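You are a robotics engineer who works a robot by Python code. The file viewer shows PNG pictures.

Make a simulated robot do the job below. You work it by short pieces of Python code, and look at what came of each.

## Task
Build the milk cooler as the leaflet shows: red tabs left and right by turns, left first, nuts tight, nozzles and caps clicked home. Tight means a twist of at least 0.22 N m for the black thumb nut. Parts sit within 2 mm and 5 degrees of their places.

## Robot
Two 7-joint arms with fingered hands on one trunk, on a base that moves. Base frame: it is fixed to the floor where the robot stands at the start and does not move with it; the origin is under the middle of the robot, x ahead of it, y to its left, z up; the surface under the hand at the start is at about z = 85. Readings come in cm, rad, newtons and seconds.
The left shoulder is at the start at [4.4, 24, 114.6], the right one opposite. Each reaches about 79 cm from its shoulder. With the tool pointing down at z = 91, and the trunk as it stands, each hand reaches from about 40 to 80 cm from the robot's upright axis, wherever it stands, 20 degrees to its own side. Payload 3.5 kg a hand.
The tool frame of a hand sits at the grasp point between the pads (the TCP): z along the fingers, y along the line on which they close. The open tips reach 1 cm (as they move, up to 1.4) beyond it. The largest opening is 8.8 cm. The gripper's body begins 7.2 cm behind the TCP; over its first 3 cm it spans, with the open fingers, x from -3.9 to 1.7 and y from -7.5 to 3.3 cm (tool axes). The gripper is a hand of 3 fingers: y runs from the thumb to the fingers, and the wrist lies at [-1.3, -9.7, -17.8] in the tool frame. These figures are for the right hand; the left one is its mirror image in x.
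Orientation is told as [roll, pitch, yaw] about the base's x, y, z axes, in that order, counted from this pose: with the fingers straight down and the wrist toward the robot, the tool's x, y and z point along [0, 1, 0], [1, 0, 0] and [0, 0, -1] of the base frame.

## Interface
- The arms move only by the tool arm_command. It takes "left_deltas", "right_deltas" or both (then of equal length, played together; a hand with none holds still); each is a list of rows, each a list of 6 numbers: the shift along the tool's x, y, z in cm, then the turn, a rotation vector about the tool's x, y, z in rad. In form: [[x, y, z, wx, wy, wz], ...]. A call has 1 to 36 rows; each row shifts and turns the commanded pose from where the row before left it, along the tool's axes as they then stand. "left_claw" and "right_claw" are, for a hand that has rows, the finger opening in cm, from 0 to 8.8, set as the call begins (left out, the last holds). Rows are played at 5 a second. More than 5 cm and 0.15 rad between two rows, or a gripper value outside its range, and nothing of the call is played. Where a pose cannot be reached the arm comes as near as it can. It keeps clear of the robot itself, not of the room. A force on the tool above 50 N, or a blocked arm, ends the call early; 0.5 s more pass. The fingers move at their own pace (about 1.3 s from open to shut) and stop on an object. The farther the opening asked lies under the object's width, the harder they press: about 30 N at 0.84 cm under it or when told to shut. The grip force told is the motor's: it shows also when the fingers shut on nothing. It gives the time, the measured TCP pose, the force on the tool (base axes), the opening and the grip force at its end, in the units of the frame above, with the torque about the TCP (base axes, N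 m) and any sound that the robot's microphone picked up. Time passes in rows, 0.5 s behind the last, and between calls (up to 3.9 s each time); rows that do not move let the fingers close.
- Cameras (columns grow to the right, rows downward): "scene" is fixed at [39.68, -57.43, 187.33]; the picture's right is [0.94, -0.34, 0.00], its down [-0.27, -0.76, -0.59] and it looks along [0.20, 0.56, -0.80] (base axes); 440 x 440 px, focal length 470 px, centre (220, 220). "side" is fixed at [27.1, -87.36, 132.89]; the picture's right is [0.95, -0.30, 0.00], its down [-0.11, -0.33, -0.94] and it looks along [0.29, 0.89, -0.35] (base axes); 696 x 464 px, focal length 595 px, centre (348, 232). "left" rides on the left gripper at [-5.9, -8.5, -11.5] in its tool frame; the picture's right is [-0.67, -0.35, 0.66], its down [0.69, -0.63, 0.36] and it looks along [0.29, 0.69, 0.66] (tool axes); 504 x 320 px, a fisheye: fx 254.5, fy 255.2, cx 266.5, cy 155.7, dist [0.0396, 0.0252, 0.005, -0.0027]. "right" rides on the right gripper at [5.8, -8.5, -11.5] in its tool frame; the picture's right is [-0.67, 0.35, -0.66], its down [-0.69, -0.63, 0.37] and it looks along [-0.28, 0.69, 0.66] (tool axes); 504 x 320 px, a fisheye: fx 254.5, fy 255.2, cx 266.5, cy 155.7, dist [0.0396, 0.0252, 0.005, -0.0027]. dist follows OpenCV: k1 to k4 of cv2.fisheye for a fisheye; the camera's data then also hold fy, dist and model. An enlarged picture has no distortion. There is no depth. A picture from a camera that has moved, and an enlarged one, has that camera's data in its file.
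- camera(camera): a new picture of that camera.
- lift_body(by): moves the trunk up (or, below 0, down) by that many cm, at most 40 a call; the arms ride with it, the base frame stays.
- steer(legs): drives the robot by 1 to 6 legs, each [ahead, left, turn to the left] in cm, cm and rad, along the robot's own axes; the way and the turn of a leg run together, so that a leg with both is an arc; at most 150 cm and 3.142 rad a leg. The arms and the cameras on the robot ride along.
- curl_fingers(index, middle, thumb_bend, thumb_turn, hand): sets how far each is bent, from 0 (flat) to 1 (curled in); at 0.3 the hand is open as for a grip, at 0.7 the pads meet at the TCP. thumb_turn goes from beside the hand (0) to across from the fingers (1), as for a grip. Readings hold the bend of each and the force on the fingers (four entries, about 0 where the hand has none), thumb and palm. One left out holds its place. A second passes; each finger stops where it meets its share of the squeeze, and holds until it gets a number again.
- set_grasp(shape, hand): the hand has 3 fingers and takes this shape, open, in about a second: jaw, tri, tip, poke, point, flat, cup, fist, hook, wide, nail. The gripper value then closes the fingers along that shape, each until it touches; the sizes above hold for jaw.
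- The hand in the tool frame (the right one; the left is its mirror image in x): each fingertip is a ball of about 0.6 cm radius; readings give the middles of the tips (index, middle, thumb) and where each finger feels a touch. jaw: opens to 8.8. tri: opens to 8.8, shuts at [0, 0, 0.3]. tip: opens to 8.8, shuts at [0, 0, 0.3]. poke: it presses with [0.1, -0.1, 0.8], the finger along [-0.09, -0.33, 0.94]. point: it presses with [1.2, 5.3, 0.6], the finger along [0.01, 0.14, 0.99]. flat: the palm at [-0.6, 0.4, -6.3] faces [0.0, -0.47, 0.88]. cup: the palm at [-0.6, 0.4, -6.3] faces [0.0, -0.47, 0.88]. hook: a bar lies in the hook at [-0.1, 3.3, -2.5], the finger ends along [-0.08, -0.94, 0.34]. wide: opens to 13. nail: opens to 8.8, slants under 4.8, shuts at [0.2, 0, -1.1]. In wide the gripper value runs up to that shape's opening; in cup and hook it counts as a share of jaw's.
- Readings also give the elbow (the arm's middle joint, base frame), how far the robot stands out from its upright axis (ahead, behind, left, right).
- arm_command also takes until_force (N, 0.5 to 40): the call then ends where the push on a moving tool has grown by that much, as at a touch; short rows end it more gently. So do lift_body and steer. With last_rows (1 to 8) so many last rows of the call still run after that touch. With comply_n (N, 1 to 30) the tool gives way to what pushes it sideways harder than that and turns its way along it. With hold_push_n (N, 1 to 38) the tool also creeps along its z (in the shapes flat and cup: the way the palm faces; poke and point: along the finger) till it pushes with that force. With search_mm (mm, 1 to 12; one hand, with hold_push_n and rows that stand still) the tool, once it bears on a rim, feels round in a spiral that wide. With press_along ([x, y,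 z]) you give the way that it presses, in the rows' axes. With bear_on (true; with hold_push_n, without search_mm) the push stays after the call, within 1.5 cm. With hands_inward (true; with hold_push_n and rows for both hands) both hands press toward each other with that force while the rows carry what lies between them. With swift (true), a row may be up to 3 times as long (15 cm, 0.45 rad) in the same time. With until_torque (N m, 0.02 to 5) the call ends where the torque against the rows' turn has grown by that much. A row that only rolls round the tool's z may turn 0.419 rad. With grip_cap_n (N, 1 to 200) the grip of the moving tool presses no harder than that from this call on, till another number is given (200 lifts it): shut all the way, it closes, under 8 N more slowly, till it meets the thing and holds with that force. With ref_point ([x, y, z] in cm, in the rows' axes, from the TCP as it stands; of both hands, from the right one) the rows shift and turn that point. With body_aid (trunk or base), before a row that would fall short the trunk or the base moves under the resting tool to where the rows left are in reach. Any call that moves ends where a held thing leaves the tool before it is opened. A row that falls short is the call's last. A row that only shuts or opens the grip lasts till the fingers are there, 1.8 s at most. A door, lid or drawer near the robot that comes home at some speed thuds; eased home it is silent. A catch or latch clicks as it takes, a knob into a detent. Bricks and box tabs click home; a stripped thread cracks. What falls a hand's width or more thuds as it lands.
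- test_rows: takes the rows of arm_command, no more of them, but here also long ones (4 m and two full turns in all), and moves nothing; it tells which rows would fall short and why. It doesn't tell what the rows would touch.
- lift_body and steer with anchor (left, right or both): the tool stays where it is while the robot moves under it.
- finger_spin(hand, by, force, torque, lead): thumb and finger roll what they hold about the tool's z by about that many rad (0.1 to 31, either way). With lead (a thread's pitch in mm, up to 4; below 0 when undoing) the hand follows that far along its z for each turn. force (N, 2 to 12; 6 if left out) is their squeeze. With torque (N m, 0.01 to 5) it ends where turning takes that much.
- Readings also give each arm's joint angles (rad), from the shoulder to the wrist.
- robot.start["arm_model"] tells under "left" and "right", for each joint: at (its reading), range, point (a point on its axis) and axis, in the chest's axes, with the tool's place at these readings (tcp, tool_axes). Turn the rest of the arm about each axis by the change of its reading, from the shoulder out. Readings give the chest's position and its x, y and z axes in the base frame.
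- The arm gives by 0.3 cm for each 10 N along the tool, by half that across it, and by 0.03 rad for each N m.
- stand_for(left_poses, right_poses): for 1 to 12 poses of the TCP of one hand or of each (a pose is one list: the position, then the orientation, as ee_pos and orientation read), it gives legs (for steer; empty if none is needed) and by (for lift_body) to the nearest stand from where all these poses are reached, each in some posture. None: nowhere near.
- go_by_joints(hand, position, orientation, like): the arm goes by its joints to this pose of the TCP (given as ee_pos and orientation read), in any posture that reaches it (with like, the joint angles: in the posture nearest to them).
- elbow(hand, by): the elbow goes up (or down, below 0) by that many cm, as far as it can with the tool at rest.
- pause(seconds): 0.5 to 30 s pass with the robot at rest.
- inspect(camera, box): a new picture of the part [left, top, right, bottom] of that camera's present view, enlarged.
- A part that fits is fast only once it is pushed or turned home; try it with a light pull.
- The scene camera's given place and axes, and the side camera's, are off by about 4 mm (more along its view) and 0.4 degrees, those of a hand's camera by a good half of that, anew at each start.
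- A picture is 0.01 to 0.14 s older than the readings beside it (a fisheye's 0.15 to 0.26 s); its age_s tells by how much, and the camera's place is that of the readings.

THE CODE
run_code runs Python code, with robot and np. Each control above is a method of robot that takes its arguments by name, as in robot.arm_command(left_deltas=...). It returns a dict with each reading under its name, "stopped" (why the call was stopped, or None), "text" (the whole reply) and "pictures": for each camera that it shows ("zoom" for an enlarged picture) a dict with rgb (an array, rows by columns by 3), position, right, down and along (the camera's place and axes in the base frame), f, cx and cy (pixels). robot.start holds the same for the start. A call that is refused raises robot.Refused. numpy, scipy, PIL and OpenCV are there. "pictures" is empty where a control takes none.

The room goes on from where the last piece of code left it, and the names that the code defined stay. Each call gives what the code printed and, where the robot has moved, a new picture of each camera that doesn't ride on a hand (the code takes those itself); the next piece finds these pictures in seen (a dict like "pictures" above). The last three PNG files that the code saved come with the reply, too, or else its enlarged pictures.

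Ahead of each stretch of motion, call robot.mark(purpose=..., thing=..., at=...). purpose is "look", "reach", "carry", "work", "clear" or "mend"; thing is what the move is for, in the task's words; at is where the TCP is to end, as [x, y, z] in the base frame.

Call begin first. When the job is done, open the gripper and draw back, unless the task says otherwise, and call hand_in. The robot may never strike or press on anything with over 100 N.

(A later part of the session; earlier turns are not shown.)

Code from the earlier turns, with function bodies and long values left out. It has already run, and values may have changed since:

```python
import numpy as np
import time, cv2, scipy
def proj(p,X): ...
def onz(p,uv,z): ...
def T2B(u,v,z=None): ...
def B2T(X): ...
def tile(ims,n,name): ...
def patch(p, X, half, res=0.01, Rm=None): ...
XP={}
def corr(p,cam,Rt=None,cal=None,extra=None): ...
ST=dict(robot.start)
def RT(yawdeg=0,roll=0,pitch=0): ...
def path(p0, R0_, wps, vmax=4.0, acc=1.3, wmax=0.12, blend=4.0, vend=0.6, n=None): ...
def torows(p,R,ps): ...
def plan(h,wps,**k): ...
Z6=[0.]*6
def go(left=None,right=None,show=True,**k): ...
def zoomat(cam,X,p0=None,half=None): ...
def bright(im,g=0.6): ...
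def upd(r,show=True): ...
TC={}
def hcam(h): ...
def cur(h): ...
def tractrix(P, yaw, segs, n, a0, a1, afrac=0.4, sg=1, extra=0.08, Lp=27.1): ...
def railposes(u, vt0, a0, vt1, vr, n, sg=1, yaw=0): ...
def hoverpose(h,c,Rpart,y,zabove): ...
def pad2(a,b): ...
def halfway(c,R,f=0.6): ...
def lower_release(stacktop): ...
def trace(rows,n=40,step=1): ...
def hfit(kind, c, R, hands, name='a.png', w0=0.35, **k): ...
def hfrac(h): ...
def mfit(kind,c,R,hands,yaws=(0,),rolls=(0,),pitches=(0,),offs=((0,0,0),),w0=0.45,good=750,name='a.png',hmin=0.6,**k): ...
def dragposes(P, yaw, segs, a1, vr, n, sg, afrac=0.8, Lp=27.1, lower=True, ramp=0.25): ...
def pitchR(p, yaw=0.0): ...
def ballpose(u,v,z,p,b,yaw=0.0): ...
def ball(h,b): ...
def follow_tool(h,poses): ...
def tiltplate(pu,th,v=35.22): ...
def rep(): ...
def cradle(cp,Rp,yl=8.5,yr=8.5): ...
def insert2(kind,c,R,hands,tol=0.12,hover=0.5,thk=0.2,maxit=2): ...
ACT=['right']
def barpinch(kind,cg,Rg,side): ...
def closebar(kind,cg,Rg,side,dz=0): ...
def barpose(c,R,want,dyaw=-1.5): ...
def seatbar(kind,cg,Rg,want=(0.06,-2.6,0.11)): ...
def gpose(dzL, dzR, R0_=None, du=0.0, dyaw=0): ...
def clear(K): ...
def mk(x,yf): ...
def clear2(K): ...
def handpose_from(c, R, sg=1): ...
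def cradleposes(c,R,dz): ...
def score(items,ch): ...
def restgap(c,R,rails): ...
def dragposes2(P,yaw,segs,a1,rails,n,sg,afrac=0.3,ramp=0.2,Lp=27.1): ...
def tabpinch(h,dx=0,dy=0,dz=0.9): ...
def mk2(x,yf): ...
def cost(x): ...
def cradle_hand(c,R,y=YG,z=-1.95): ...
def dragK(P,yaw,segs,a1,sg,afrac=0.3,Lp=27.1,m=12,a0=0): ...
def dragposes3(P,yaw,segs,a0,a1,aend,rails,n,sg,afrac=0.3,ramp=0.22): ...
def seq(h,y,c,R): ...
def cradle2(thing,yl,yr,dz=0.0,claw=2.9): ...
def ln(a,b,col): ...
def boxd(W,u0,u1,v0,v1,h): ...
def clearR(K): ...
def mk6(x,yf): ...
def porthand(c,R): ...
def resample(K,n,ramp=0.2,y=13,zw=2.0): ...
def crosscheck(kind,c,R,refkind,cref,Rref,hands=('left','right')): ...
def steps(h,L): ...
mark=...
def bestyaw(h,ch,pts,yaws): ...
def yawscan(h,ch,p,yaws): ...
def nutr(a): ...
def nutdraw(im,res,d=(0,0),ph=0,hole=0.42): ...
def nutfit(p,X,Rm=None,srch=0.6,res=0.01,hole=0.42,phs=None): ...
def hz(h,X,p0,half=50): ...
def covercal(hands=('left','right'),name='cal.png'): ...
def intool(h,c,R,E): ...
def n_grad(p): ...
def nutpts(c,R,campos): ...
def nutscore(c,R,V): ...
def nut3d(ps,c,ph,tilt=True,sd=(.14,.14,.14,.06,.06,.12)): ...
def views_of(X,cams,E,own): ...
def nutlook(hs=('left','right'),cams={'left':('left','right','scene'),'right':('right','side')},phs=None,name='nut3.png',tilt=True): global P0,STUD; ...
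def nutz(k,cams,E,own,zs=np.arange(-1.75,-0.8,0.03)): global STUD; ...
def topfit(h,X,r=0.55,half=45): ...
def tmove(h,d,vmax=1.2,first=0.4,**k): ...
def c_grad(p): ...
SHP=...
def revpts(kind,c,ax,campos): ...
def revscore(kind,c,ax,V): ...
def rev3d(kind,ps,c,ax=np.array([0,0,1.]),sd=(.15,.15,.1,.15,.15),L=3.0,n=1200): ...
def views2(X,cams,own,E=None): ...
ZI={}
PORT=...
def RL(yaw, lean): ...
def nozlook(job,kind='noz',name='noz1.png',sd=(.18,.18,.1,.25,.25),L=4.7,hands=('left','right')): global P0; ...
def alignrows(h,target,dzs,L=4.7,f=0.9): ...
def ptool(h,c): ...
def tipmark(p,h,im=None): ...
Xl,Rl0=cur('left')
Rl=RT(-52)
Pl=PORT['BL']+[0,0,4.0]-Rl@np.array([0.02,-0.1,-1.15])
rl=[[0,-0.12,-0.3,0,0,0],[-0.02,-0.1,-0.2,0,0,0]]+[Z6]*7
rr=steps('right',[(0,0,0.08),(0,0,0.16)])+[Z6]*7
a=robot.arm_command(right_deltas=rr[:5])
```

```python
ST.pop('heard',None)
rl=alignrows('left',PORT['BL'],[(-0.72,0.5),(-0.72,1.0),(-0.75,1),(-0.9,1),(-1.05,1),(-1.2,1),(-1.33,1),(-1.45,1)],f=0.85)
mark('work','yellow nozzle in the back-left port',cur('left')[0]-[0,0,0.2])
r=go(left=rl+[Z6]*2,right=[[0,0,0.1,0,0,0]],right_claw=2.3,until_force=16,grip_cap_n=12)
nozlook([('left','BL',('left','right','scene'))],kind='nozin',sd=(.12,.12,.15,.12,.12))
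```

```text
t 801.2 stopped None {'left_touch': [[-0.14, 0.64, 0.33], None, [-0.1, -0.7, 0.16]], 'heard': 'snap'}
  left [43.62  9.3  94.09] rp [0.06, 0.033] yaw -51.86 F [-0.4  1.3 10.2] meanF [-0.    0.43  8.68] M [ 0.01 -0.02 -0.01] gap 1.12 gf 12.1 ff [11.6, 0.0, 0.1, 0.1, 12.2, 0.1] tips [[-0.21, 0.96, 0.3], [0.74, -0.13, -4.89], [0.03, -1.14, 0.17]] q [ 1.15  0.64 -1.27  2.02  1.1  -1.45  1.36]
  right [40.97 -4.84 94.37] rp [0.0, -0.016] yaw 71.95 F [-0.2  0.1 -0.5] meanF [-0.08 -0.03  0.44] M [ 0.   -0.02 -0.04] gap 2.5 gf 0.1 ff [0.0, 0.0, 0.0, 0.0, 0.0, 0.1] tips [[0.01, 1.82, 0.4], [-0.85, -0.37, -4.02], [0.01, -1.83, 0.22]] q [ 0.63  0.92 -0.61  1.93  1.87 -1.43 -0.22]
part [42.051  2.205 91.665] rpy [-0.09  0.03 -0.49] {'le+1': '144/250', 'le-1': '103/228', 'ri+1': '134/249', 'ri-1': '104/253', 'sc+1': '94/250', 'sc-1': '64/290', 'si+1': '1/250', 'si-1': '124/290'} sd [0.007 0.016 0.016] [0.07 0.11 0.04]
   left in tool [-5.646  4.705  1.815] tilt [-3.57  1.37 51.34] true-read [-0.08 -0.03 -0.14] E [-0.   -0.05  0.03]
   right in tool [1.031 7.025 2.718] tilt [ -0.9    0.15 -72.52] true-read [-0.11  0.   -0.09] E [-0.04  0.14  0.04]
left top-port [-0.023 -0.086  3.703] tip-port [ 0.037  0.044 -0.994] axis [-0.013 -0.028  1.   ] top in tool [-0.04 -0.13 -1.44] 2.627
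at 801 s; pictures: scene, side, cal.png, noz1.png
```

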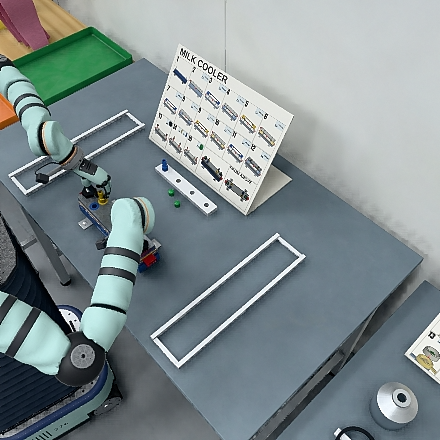

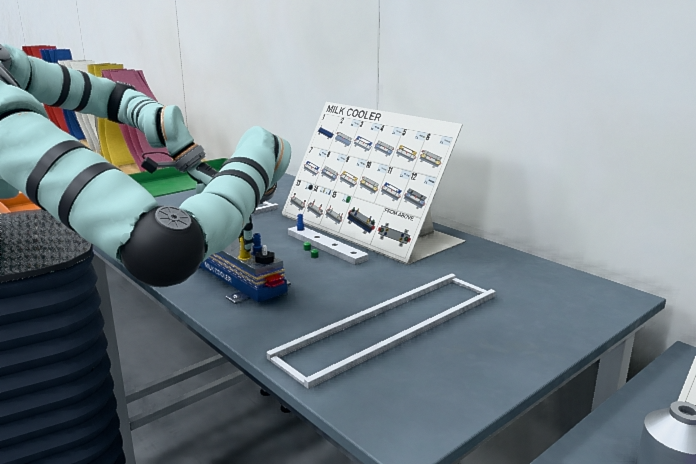

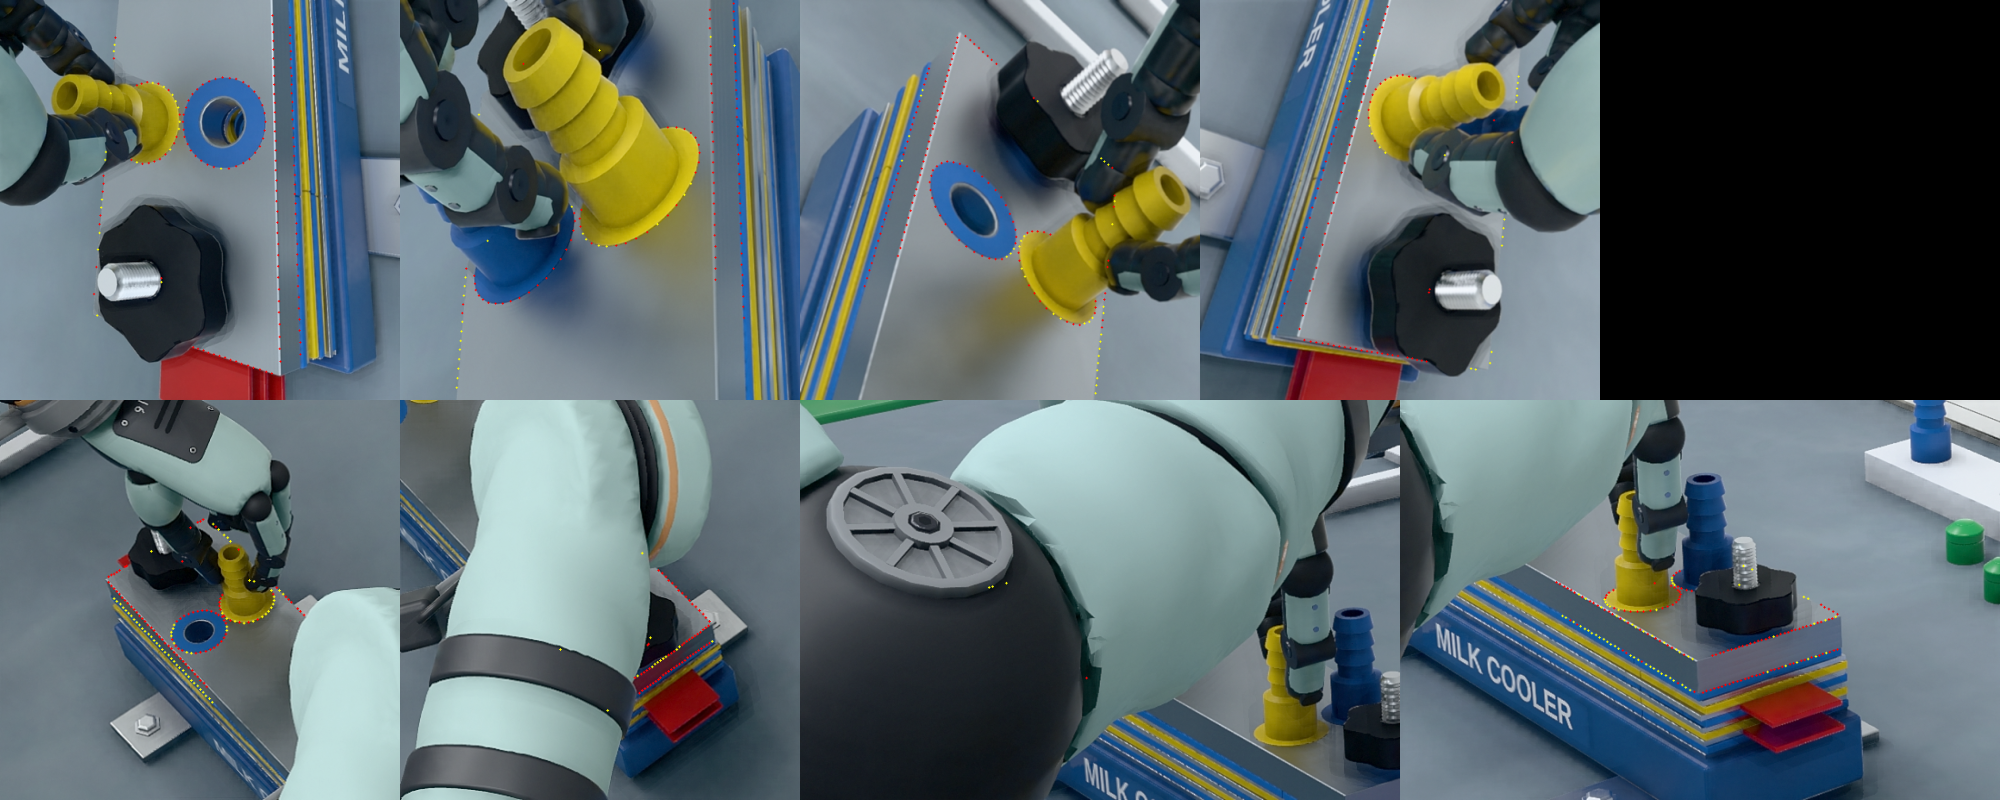

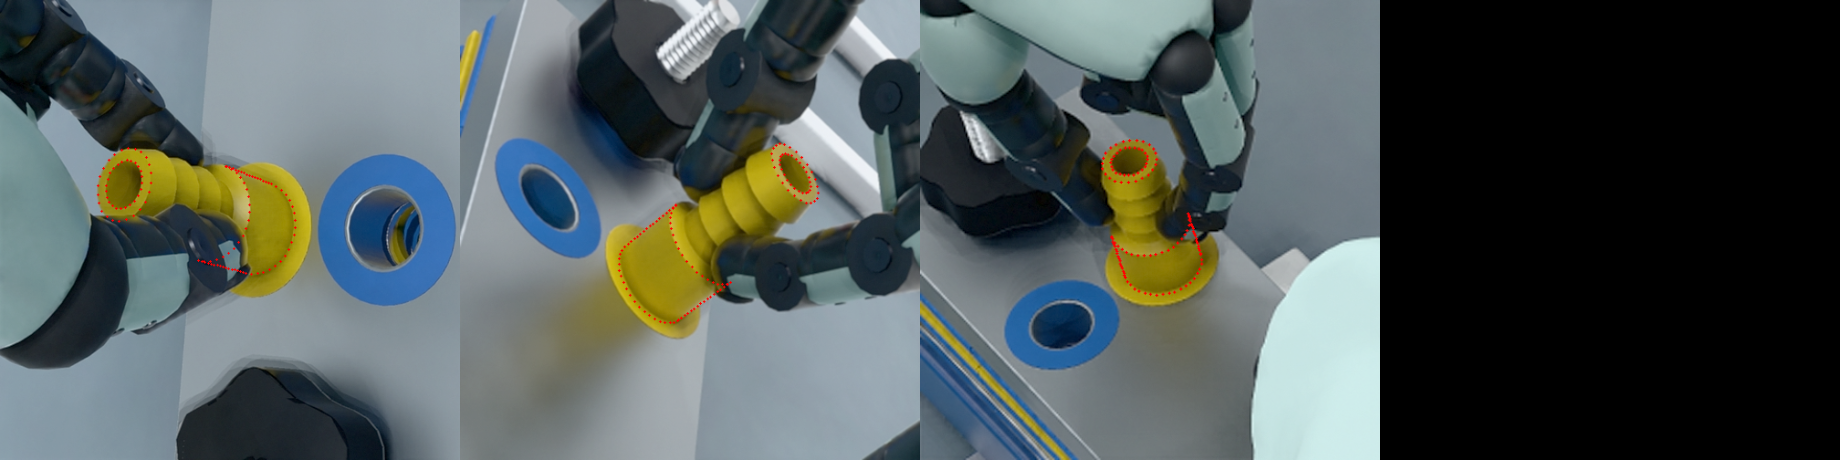

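```python
ST.pop('heard',None)
r=go(left=steps('left',[(0,0,0.25),(0,0,0.45),(0,0,0.58),(0,0,0.68)])+[Z6]*3)
nozlook([('left','BL',('left','right','scene'))],kind='nozin',sd=(.1,.1,.12,.1,.1))
```

```text
t 803.3 stopped None {'left_touch': [[-0.18, 0.62, 0.28], None, [-0.14, -0.72, 0.13]]}
  left [43.64  9.29 94.27] rp [0.057, 0.036] yaw -51.69 F [ 0.5  0.8 -2.2] meanF [ 0.4  -0.13 -0.01] M [ 0.01 -0.03  0.01] gap 1.1 gf 12.2 ff [9.9, 0.1, 0.0, 0.0, 10.1, 0.0] tips [[-0.21, 0.96, 0.3], [0.74, -0.13, -4.89], [-0.22, -1.03, 0.2]] q [ 1.16  0.64 -1.27  2.03  1.11 -1.46  1.36]
  right [41.06 -4.86 94.3 ] rp [0.0, -0.014] yaw 71.90 F [-0.4  0.4  0.8] meanF [0.07 0.31 0.34] M [-0.01 -0.01  0.02] gap 2.5 gf 0.0 ff [0.0, 0.0, 0.1, 0.0, 0.0, 0.0] tips [[0.01, 1.82, 0.4], [-0.85, -0.37, -4.02], [0.01, -1.83, 0.22]] q [ 0.63  0.92 -0.61  1.94  1.87 -1.43 -0.21]
part [42.048  2.172 91.699] rpy [-0.07  0.13 -0.47] {'le+1': '155/250', 'le-1': '116/231', 'ri+1': '131/249', 'ri-1': '99/253', 'sc+1': '95/250', 'sc-1': '48/290', 'si+1': '1/250', 'si-1': '131/290'} sd [0.007 0.018 0.016] [0.07 0.11 0.04]
   left in tool [-5.706  4.758  1.996] tilt [-3.61  1.37 51.45] true-read [-0.08  0.01 -0.1 ] E [ 0.1  -0.03 -0.  ]
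   right in tool [1.094 7.028 2.71 ] tilt [ -0.92   0.17 -72.51] true-read [-0.14 -0.03  0.  ] E [-0.21  0.14  0.07]
left top-port [-0.016 -0.085  3.738] tip-port [ 0.038  0.015 -0.961] axis [-0.012 -0.021  1.   ] top in tool [-0.08 -0.11 -1.25] 2.697
at 803 s; pictures: scene, side, cal.png, noz1.png
```

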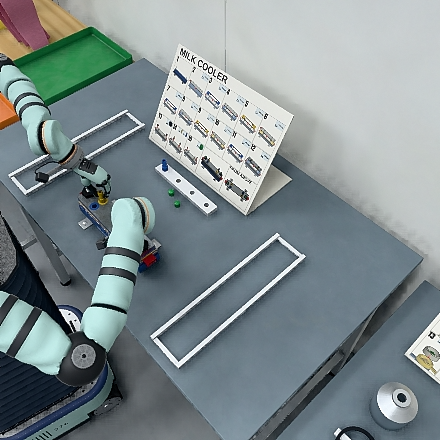

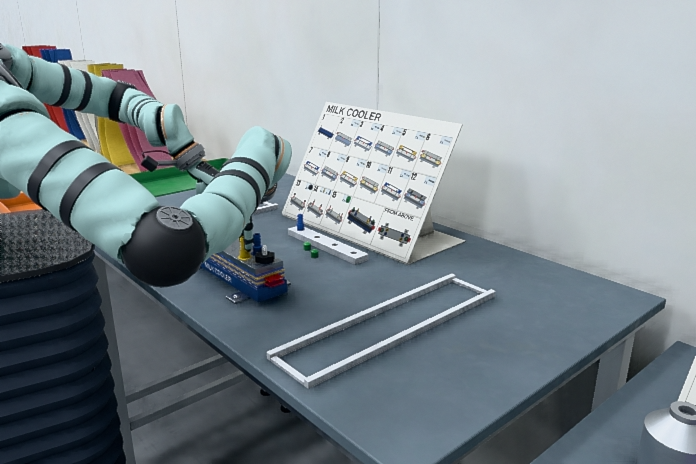

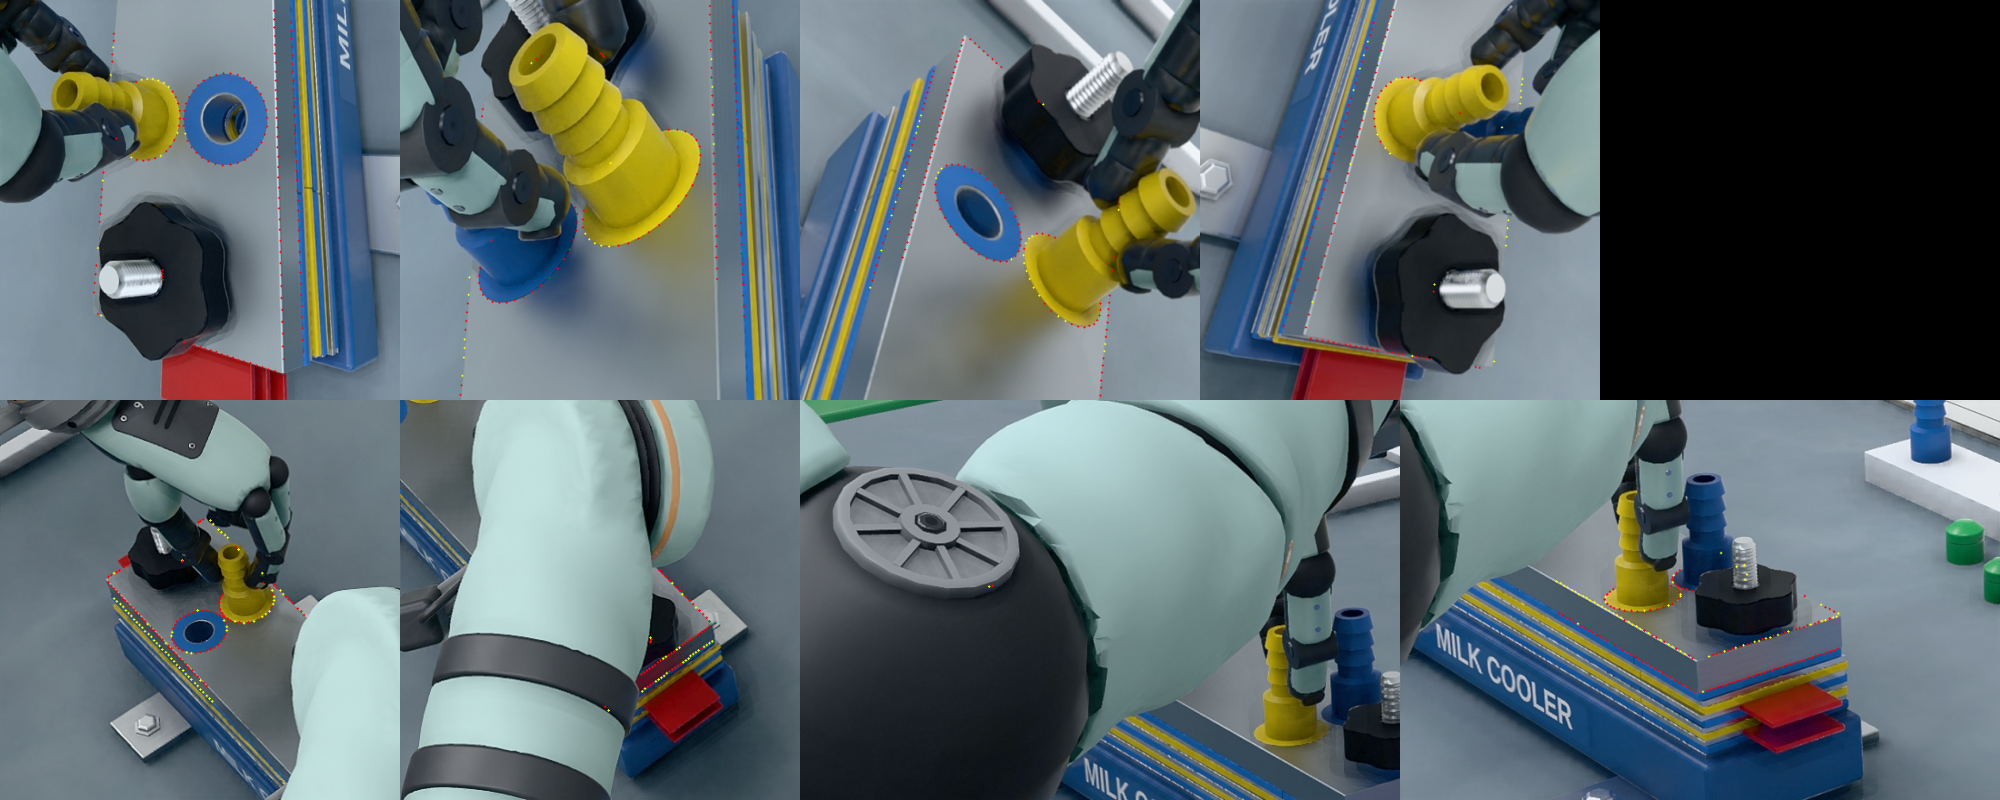

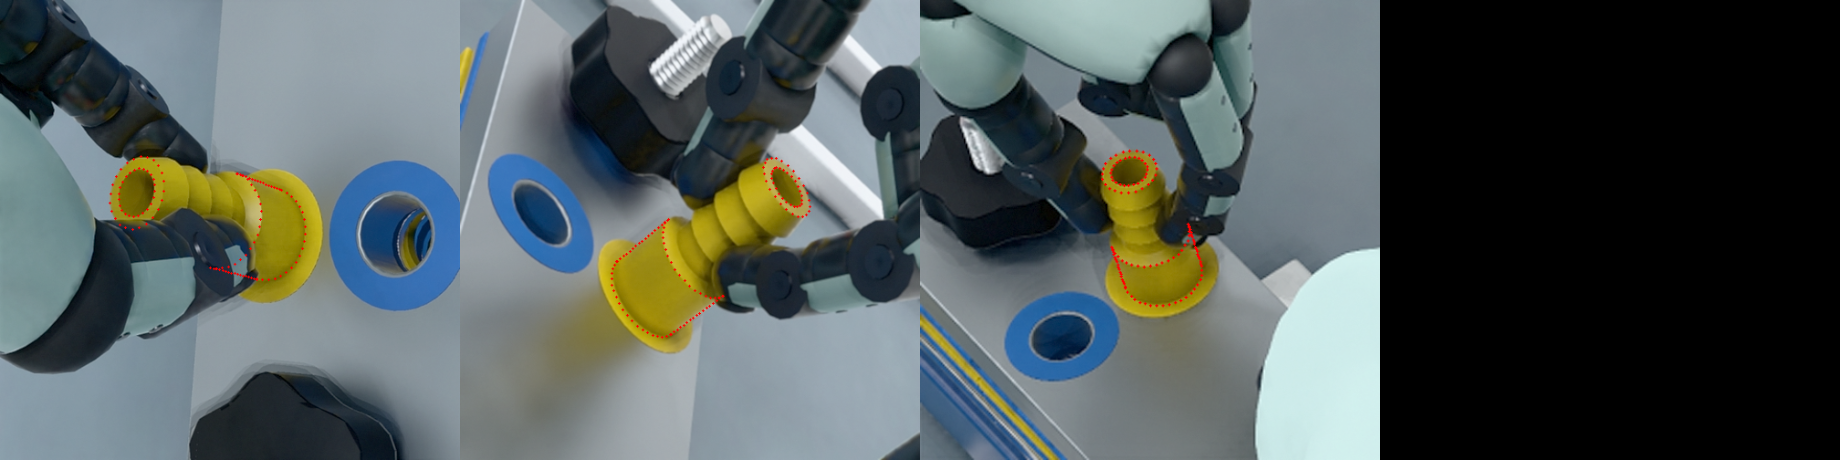

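```python
r=go(left=steps('left',[(0,0,0.12),(0,0,0.22)])+[Z6]*4)
nozlook([('left','BL',('left','right','scene'))],kind='nozin',sd=(.1,.1,.12,.1,.1))
# caps
out=[]
for k in('C1','C2'):
    p=corr(zoomat('side',XP[k],half=14),'side');d=p['along'].copy();d[2]=0;d/=np.linalg.norm(d);Rm=np.stack([[0,0,1.],np.cross([0,0,1.],d),-d],1)
    im,_=patch(p,np.r_[XP[k][:2],85.85],1.5,0.006,Rm);im=bright(im,0.7).copy()
    for zz in (-0.8,0,0.8): cv2.line(im,(0,int(250-zz/0.006)),(500,int(250-zz/0.006)),(255,0,0),1);cv2.line(im,(int(250-zz/0.006),0),(int(250-zz/0.006),500),(255,0,0),1)
    out.append(im)
tile(out,2,'cap1.png')
```

```text
t 804.5 stopped None {'left_touch': [[-0.19, 0.59, 0.28], None, [-0.18, -0.61, 0.19]]}
  left [43.66  9.45 94.4 ] rp [0.057, 0.036] yaw -51.69 F [ 0.9  0.4 -4.7] meanF [ 1.13  0.42 -4.97] M [ 0.01 -0.02 -0.01] gap 1.1 gf 11.9 ff [9.7, 0.1, 0.1, 0.0, 9.4, 0.0] tips [[-0.21, 0.96, 0.3], [0.74, -0.13, -4.89], [-0.22, -1.03, 0.2]] q [ 1.16  0.64 -1.27  2.04  1.11 -1.46  1.37]
  right [41.07 -4.87 94.29] rp [0.0, -0.014] yaw 71.90 F [ 0.5  0.4 -1. ] meanF [-0.1   0.01 -0.01] M [ 0.02 -0.01  0.  ] gap 2.5 gf 0.1 ff [0.1, 0.1, 0.0, 0.0, 0.0, 0.0] tips [[0.01, 1.82, 0.4], [-0.85, -0.37, -4.02], [0.01, -1.83, 0.22]] q [ 0.63  0.92 -0.61  1.94  1.87 -1.43 -0.21]
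part [42.055  2.183 91.689] rpy [-0.07  0.08 -0.46] {'le+1': '149/250', 'le-1': '114/233', 'ri+1': '125/249', 'ri-1': '107/253', 'sc+1': '97/250', 'sc-1': '54/290', 'si+1': '4/250', 'si-1': '132/290'} sd [0.008 0.017 0.015] [0.06 0.11 0.04]
   left in tool [-5.728  4.762  2.196] tilt [-3.7   1.37 51.39] true-read [-0.09 -0.14 -0.02] E [ 0.09 -0.16  0.06]
   right in tool [1.111 7.014 2.7  ] tilt [ -0.92   0.12 -72.5 ] true-read [-0.13  0.   -0.01] E [-0.19  0.17  0.05]
left top-port [-0.031 -0.097  3.838] tip-port [-0.022  0.012 -0.861] axis [-0.002 -0.023  1.   ] top in tool [-0.11 -0.1  -1.15] 2.707
at 805 s; pictures: scene, side, cal.png, noz1.png, cap1.png
```

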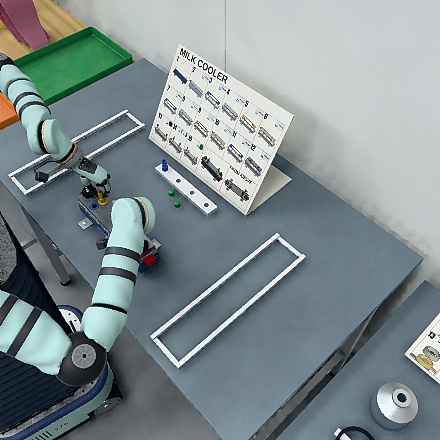

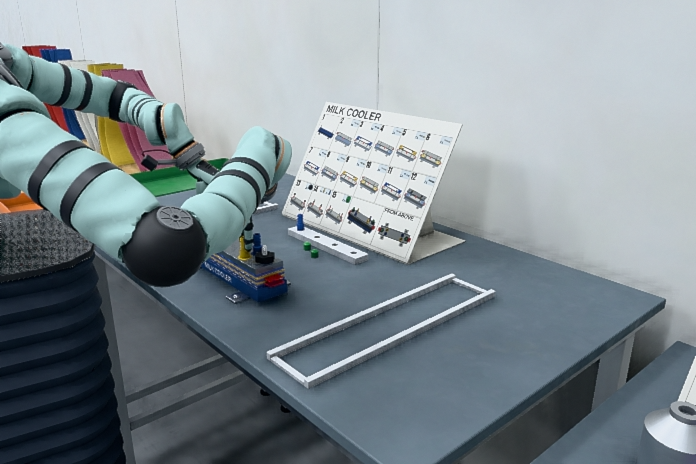

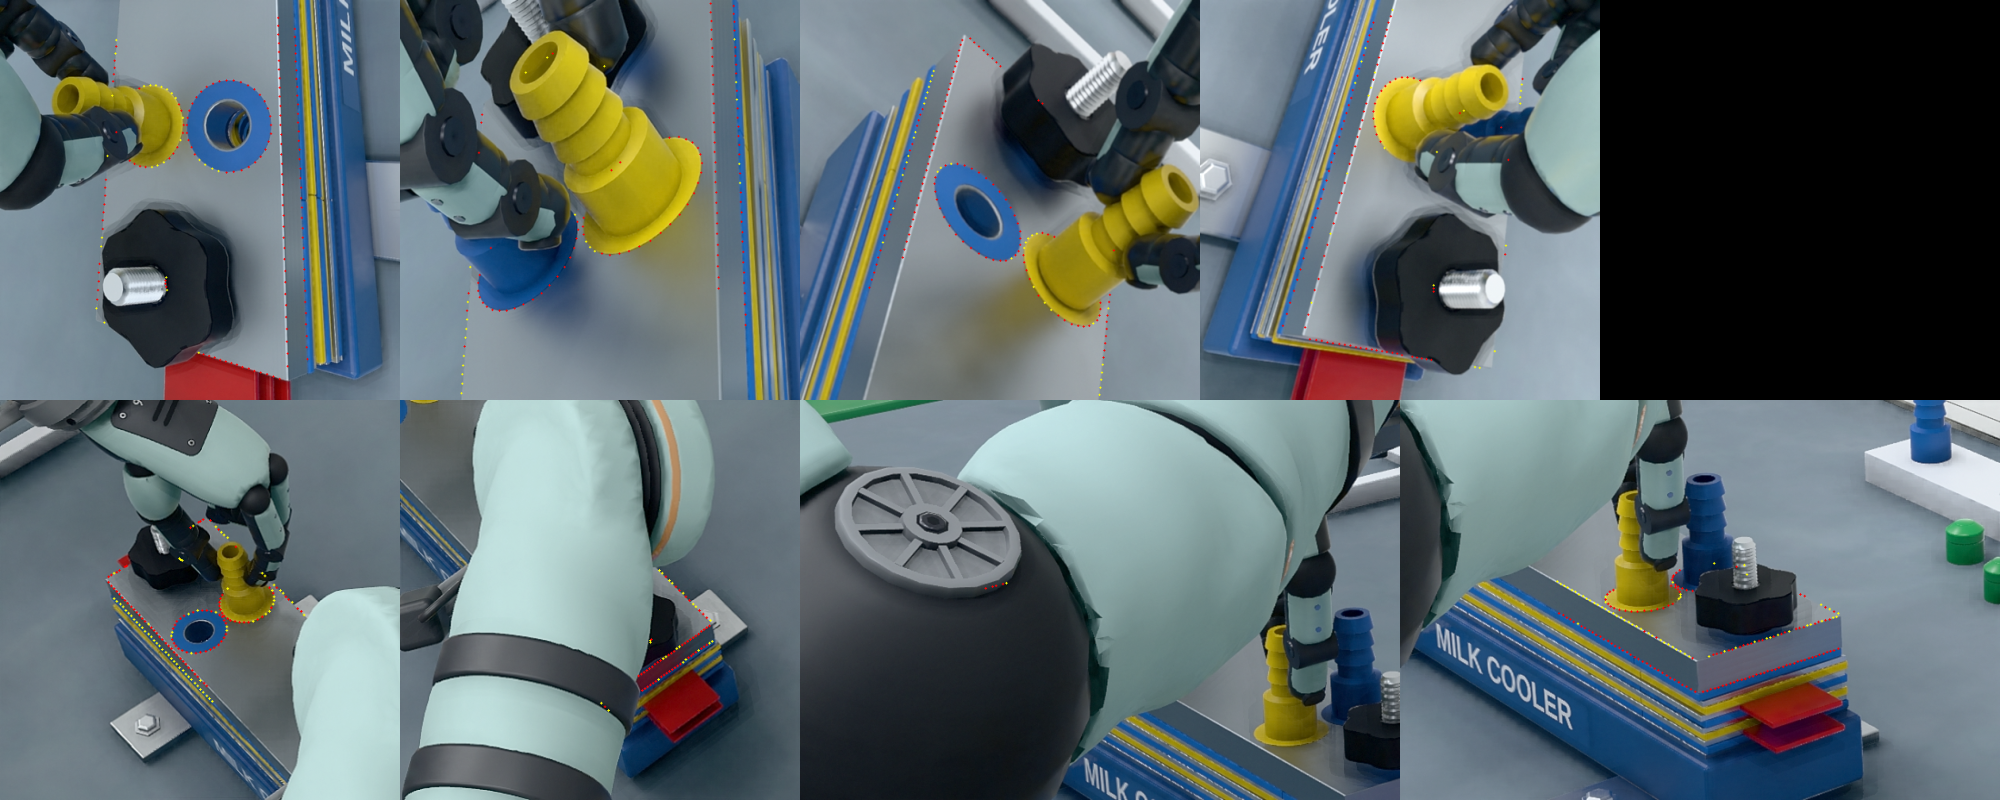

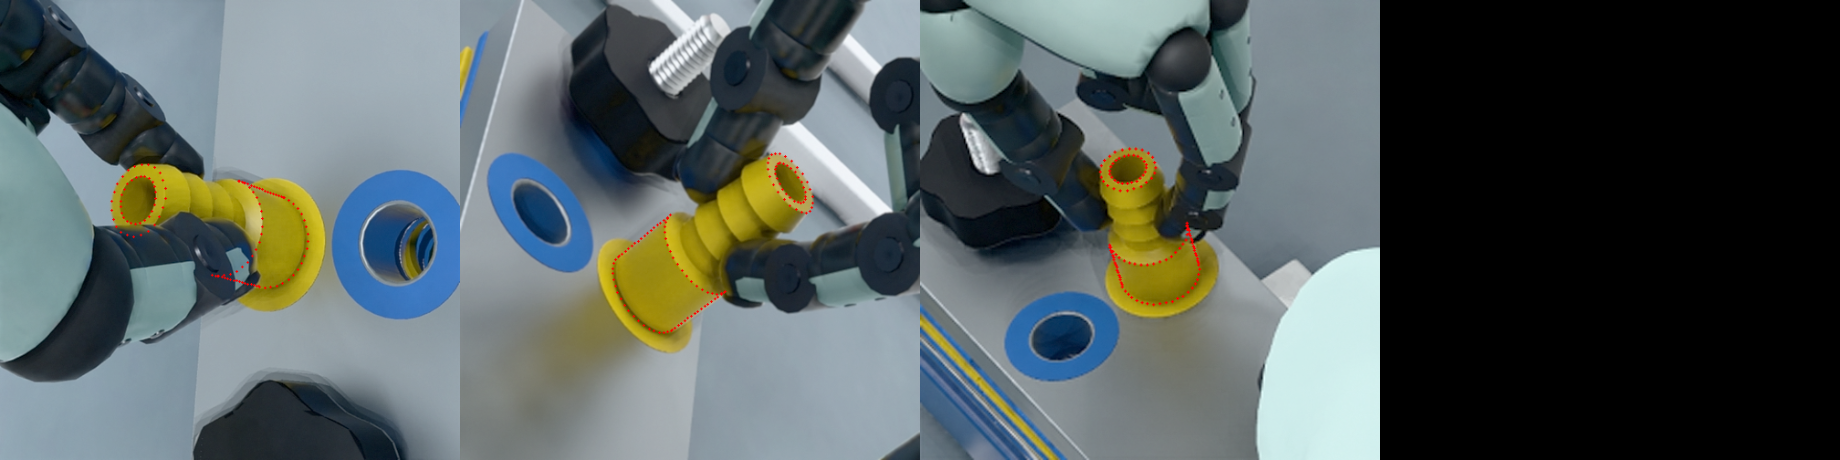

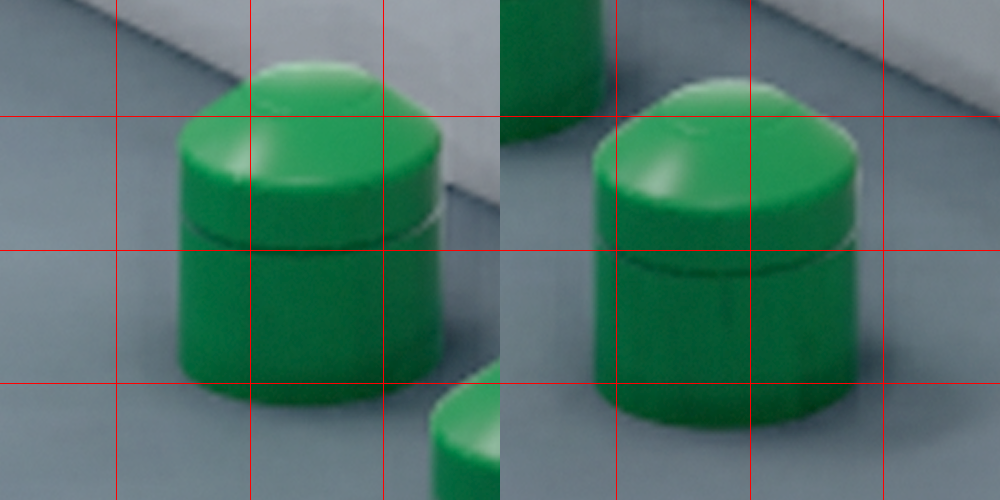

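```python
SHP['cap']=dict(full=[(0.785,0)],near=[(0.79,-0.38),(0.785,-1.29)],side=[(0.79,0,-1.29)])
out=[];CAP={}
for k,c0 in(('C1',T2B(60.9,3.4,86.36)),('C2',T2B(59.55,-0.95,86.36))):
    ps=[corr(zoomat('side',c0,half=14),'side'),corr(zoomat('scene',c0,half=12),'scene')]
    c2,a2,o,s=rev3d('cap',ps,c0,sd=(.25,.25,.04,.05,.05),L=1.3,n=2500);out+=o;CAP[k]=c2;print(k,B2T(c2).round(2),B2T(a2).round(3),round(s,2))
tile(out,4,'cap2.png')
```

```text
C1 [61.1   3.56 86.33] [0.032 0.05  0.998] 1.7
C2 [59.72 -0.72 86.33] [0.03  0.05  0.998] 1.71
at 805 s; pictures: cap2.png
```

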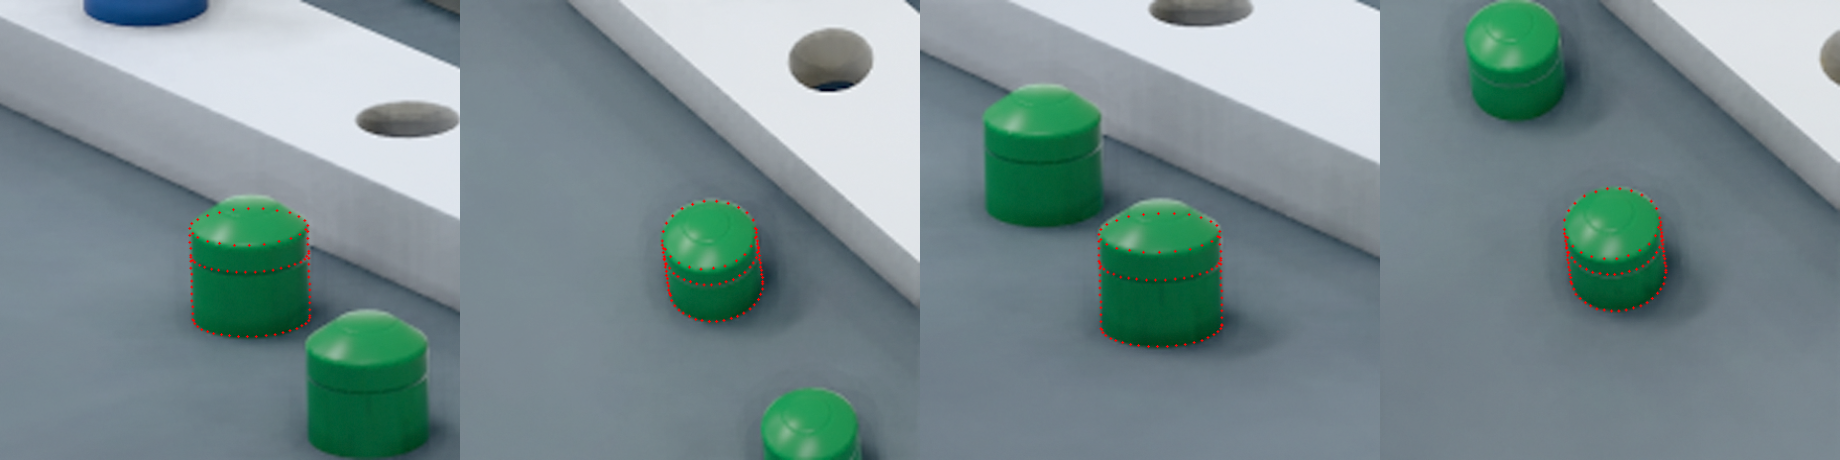

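View /workdir/runs/start0/cap2.png

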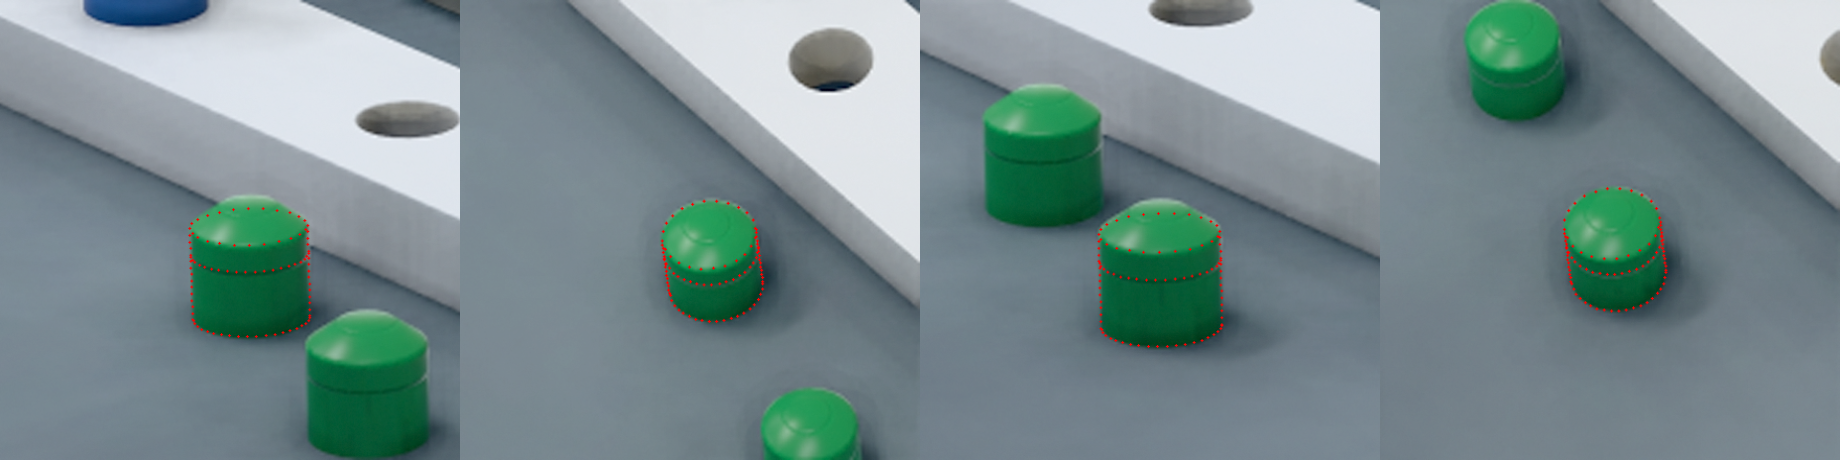

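```python
SHP['cap']=dict(full=[(0.785,0)],near=[(0.79,-0.4),(0.785,-1.35)],side=[(0.79,0,-1.35)])
CAP={'C1':T2B(61.06,3.5,86.39),'C2':T2B(59.68,-0.78,86.39)}
Xl,_=cur('left');Xr,_=cur('right');Rl=RT(-45);Rr=RT(25)
Pl=XP['Z1']+[0,0,2.0]+Rl@np.array([0.0,0.1,0]);Pr=CAP['C2']+[0,0,2.4]+Rr@np.array([-0.05,0.08,0])
wl=[(Xl+[0,0,4.0],None,1.5),(Pl+T2B(-5,0,4.0),RT(-46),4),(Pl,Rl)]
wr=[(Xr+[0,0,4.3],None,1.5),(T2B(52,-3,97.5),RT(42),4),(Pr+[0,0,2.5],Rr,2),(Pr,Rr)]
rl=plan('left',wl,vmax=3.0,acc=0.9);rr=plan('right',wr,vmax=3.0,acc=0.9,n=len(rl));rl=plan('left',wl,vmax=3.0,acc=0.9,n=len(rr))
t=robot.test_rows(left_deltas=rl,right_deltas=rr)['text'];print(t[:100],len(rl));trace({'left':rl,'right':rr},step=2)
if 'every row' in t:
    mark('reach','last blue nozzle, right green cap',Pl-[0,0,3.1])
    r=go(left=[[0,0,0.2,0,0,0],Z6]+rl+[Z6]*2,right=[Z6]*2+rr+[Z6]*2,left_claw=2.6,right_claw=2.9)
    P0={h:hcam(h) for h in ACT}
    Xc,rr_,im=topfit('left',XP['Z1'],0.4);tl=ptool('left',Xc);print(tl.round(2),B2T(Xc-XP['Z1']).round(2),(TC['left'][0]-cur('left')[0]).round(2))
    c2,a2,o,s=rev3d('cap',views2(CAP['C2'],('right',),'right'),CAP['C2'],sd=(.15,.15,.02,.02,.02),L=1.3);tr=ptool('right',c2);print(tr.round(2),B2T(c2-CAP['C2']).round(2),(TC['right'][0]-cur('right')[0]).round(2))
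    tile([im]+o+[bright(zoomat('side',PORT['BL']+[0,0,1],half=20)['rgb'],0.7)],3,'cap1.png')
```

```text
every row is in reach
left fingertips at the last pose, as now bent (base frame): [[56.1, 35.3, 92.0 13
left [[43.7, 9.5, 95.1], [44.6, 9.5, 98.2], [50.0, 10.0, 97.5], [55.5, 10.6, 96.8], [60.7, 10.9, 95.3], [63.8, 11.0, 93.2], [65.1, 11.0, 92.2]]
right [[41.1, -4.9, 95.0], [42.0, -4.7, 98.5], [47.0, -3.9, 98.0], [52.1, -2.9, 97.0], [56.8, -1.6, 93.7], [59.6, -0.8, 90.6], [59.8, -0.8, 88.8]]
t 808.8 stopped None {}
  left [64.91 10.68 92.12] rp [-0.007, 0.002] yaw -45.10 F [0.3 0.1 0. ] meanF [-0.17 -0.18 -0.01] M [0.02 0.01 0.  ] gap 2.54 gf 0.0 ff [0.1, 0.0, 0.0, 0.1, 0.1, 0.0] tips [[-0.07, 1.87, 0.28], [0.86, -0.38, -4.0], [0.01, -1.97, 0.24]] q [ 1.2   0.52 -1.12  1.16  1.33 -0.99  0.57]
  right [59.64 -0.87 88.81] rp [-0.001, 0.0] yaw 24.86 F [ 0.1  0.6 -0.1] meanF [-0.05  0.16 -0.19] M [-0.02 -0.    0.  ] gap 3.04 gf 0.1 ff [0.0, 0.1, 0.0, 0.1, 0.0, 0.0] tips [[0.04, 1.99, 0.24], [-0.74, -0.36, -3.85], [0.01, -2.12, 0.2]] q [ 0.91  0.49 -0.78  1.32  1.14 -1.17  0.47]
[ 0.28 -0.14  1.75] [0.02 0.02 0.  ] [ 0.02  0.11 -0.2 ]
[0.   0.15 2.34] [-0.06 -0.16  0.1 ] [-0.08 -0.17  0.03]
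at 809 s; pictures: scene, side
```

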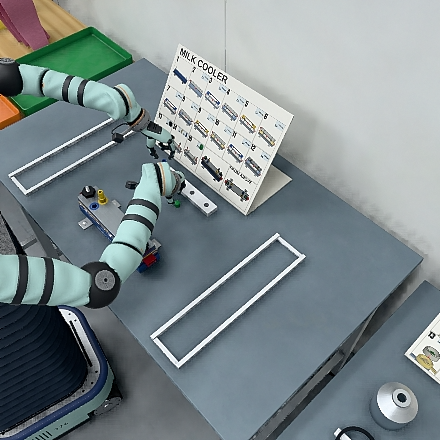

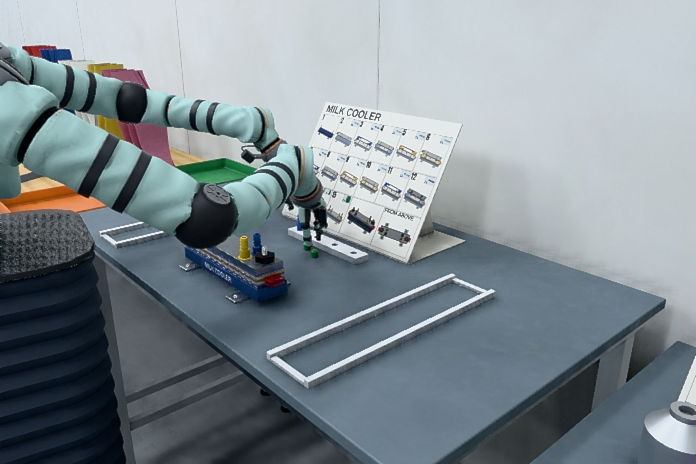

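```python
rl=tmove('left',(0.33,0.0,3.0));rr=tmove('right',(-0.06,0.24,2.6),n=len(rl))
r=go(left=rl+[Z6]*2,right=rr+[Z6]*2,until_force=5)
def picklook(name='cap2.png',hs=('left','right'),kinds={'left':('noz','Z1'),'right':('cap','C2')}):
    global P0
    P0={h:hcam(h) for h in ACT};out=[]
    for h in hs:
        kind,k=kinds[h]
        if kind=='noz':
            Xc,rr_,im=topfit(h,XP[k],0.4);X0=XP[k]
        else:
            X0=CAP[k];Xc,a2,o,s=rev3d('cap',views2(X0,(h,),h),X0,sd=(.15,.15,.02,.02,.02),L=1.3);p=views2(X0,(h,),h)[0];Xc=onz(p,proj(p,Xc),X0[2])
        print(h,'in tool',ptool(h,Xc).round(2),'off',B2T(Xc-X0).round(2),'TC-cur',(TC[h][0]-cur(h)[0]).round(2))
        out+=[tipmark(p,h) for p in views2(X0-[0,0,0.6],(h,'scene','side'),h)]
    tile([cv2.resize(i[:,(i.shape[1]-i.shape[0])//2:][:,:i.shape[0]],(480,480)) for i in out],3,name)
picklook()
```

```text
t 810.5 stopped None {}
  left [65.2  10.91 89.1 ] rp [-0.007, 0.002] yaw -45.10 F [-0.1  0.2  0.1] meanF [-0.28 -0.09 -0.03] M [-0.05  0.02  0.  ] gap 2.54 gf 0.0 ff [0.1, 0.1, 0.0, 0.0, 0.0, 0.1] tips [[-0.07, 1.87, 0.28], [0.86, -0.38, -4.0], [0.01, -1.97, 0.24]] q [ 1.16  0.48 -1.12  1.09  1.3  -0.92  0.51]
  right [59.83 -0.71 86.19] rp [-0.001, 0.0] yaw 24.86 F [-0.9 -0.5 -0.1] meanF [-0.31 -0.33 -0.25] M [ 0.    0.   -0.04] gap 3.04 gf 0.1 ff [0.0, 0.0, 0.0, 0.0, 0.0, 0.0] tips [[0.04, 1.99, 0.24], [-0.74, -0.36, -3.85], [0.01, -2.12, 0.2]] q [ 0.89  0.45 -0.79  1.24  1.1  -1.1   0.41]
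left in tool [-0.09 -0.15 -1.28] off [-0.14  0.18  0.  ] TC-cur [-0.23  0.21 -0.21]
right in tool [ 0.08 -0.16 -0.2 ] off [ 0.04 -0.24  0.  ] TC-cur [ 0.19 -0.26  0.  ]
at 811 s; pictures: scene, side, cap2.png
```

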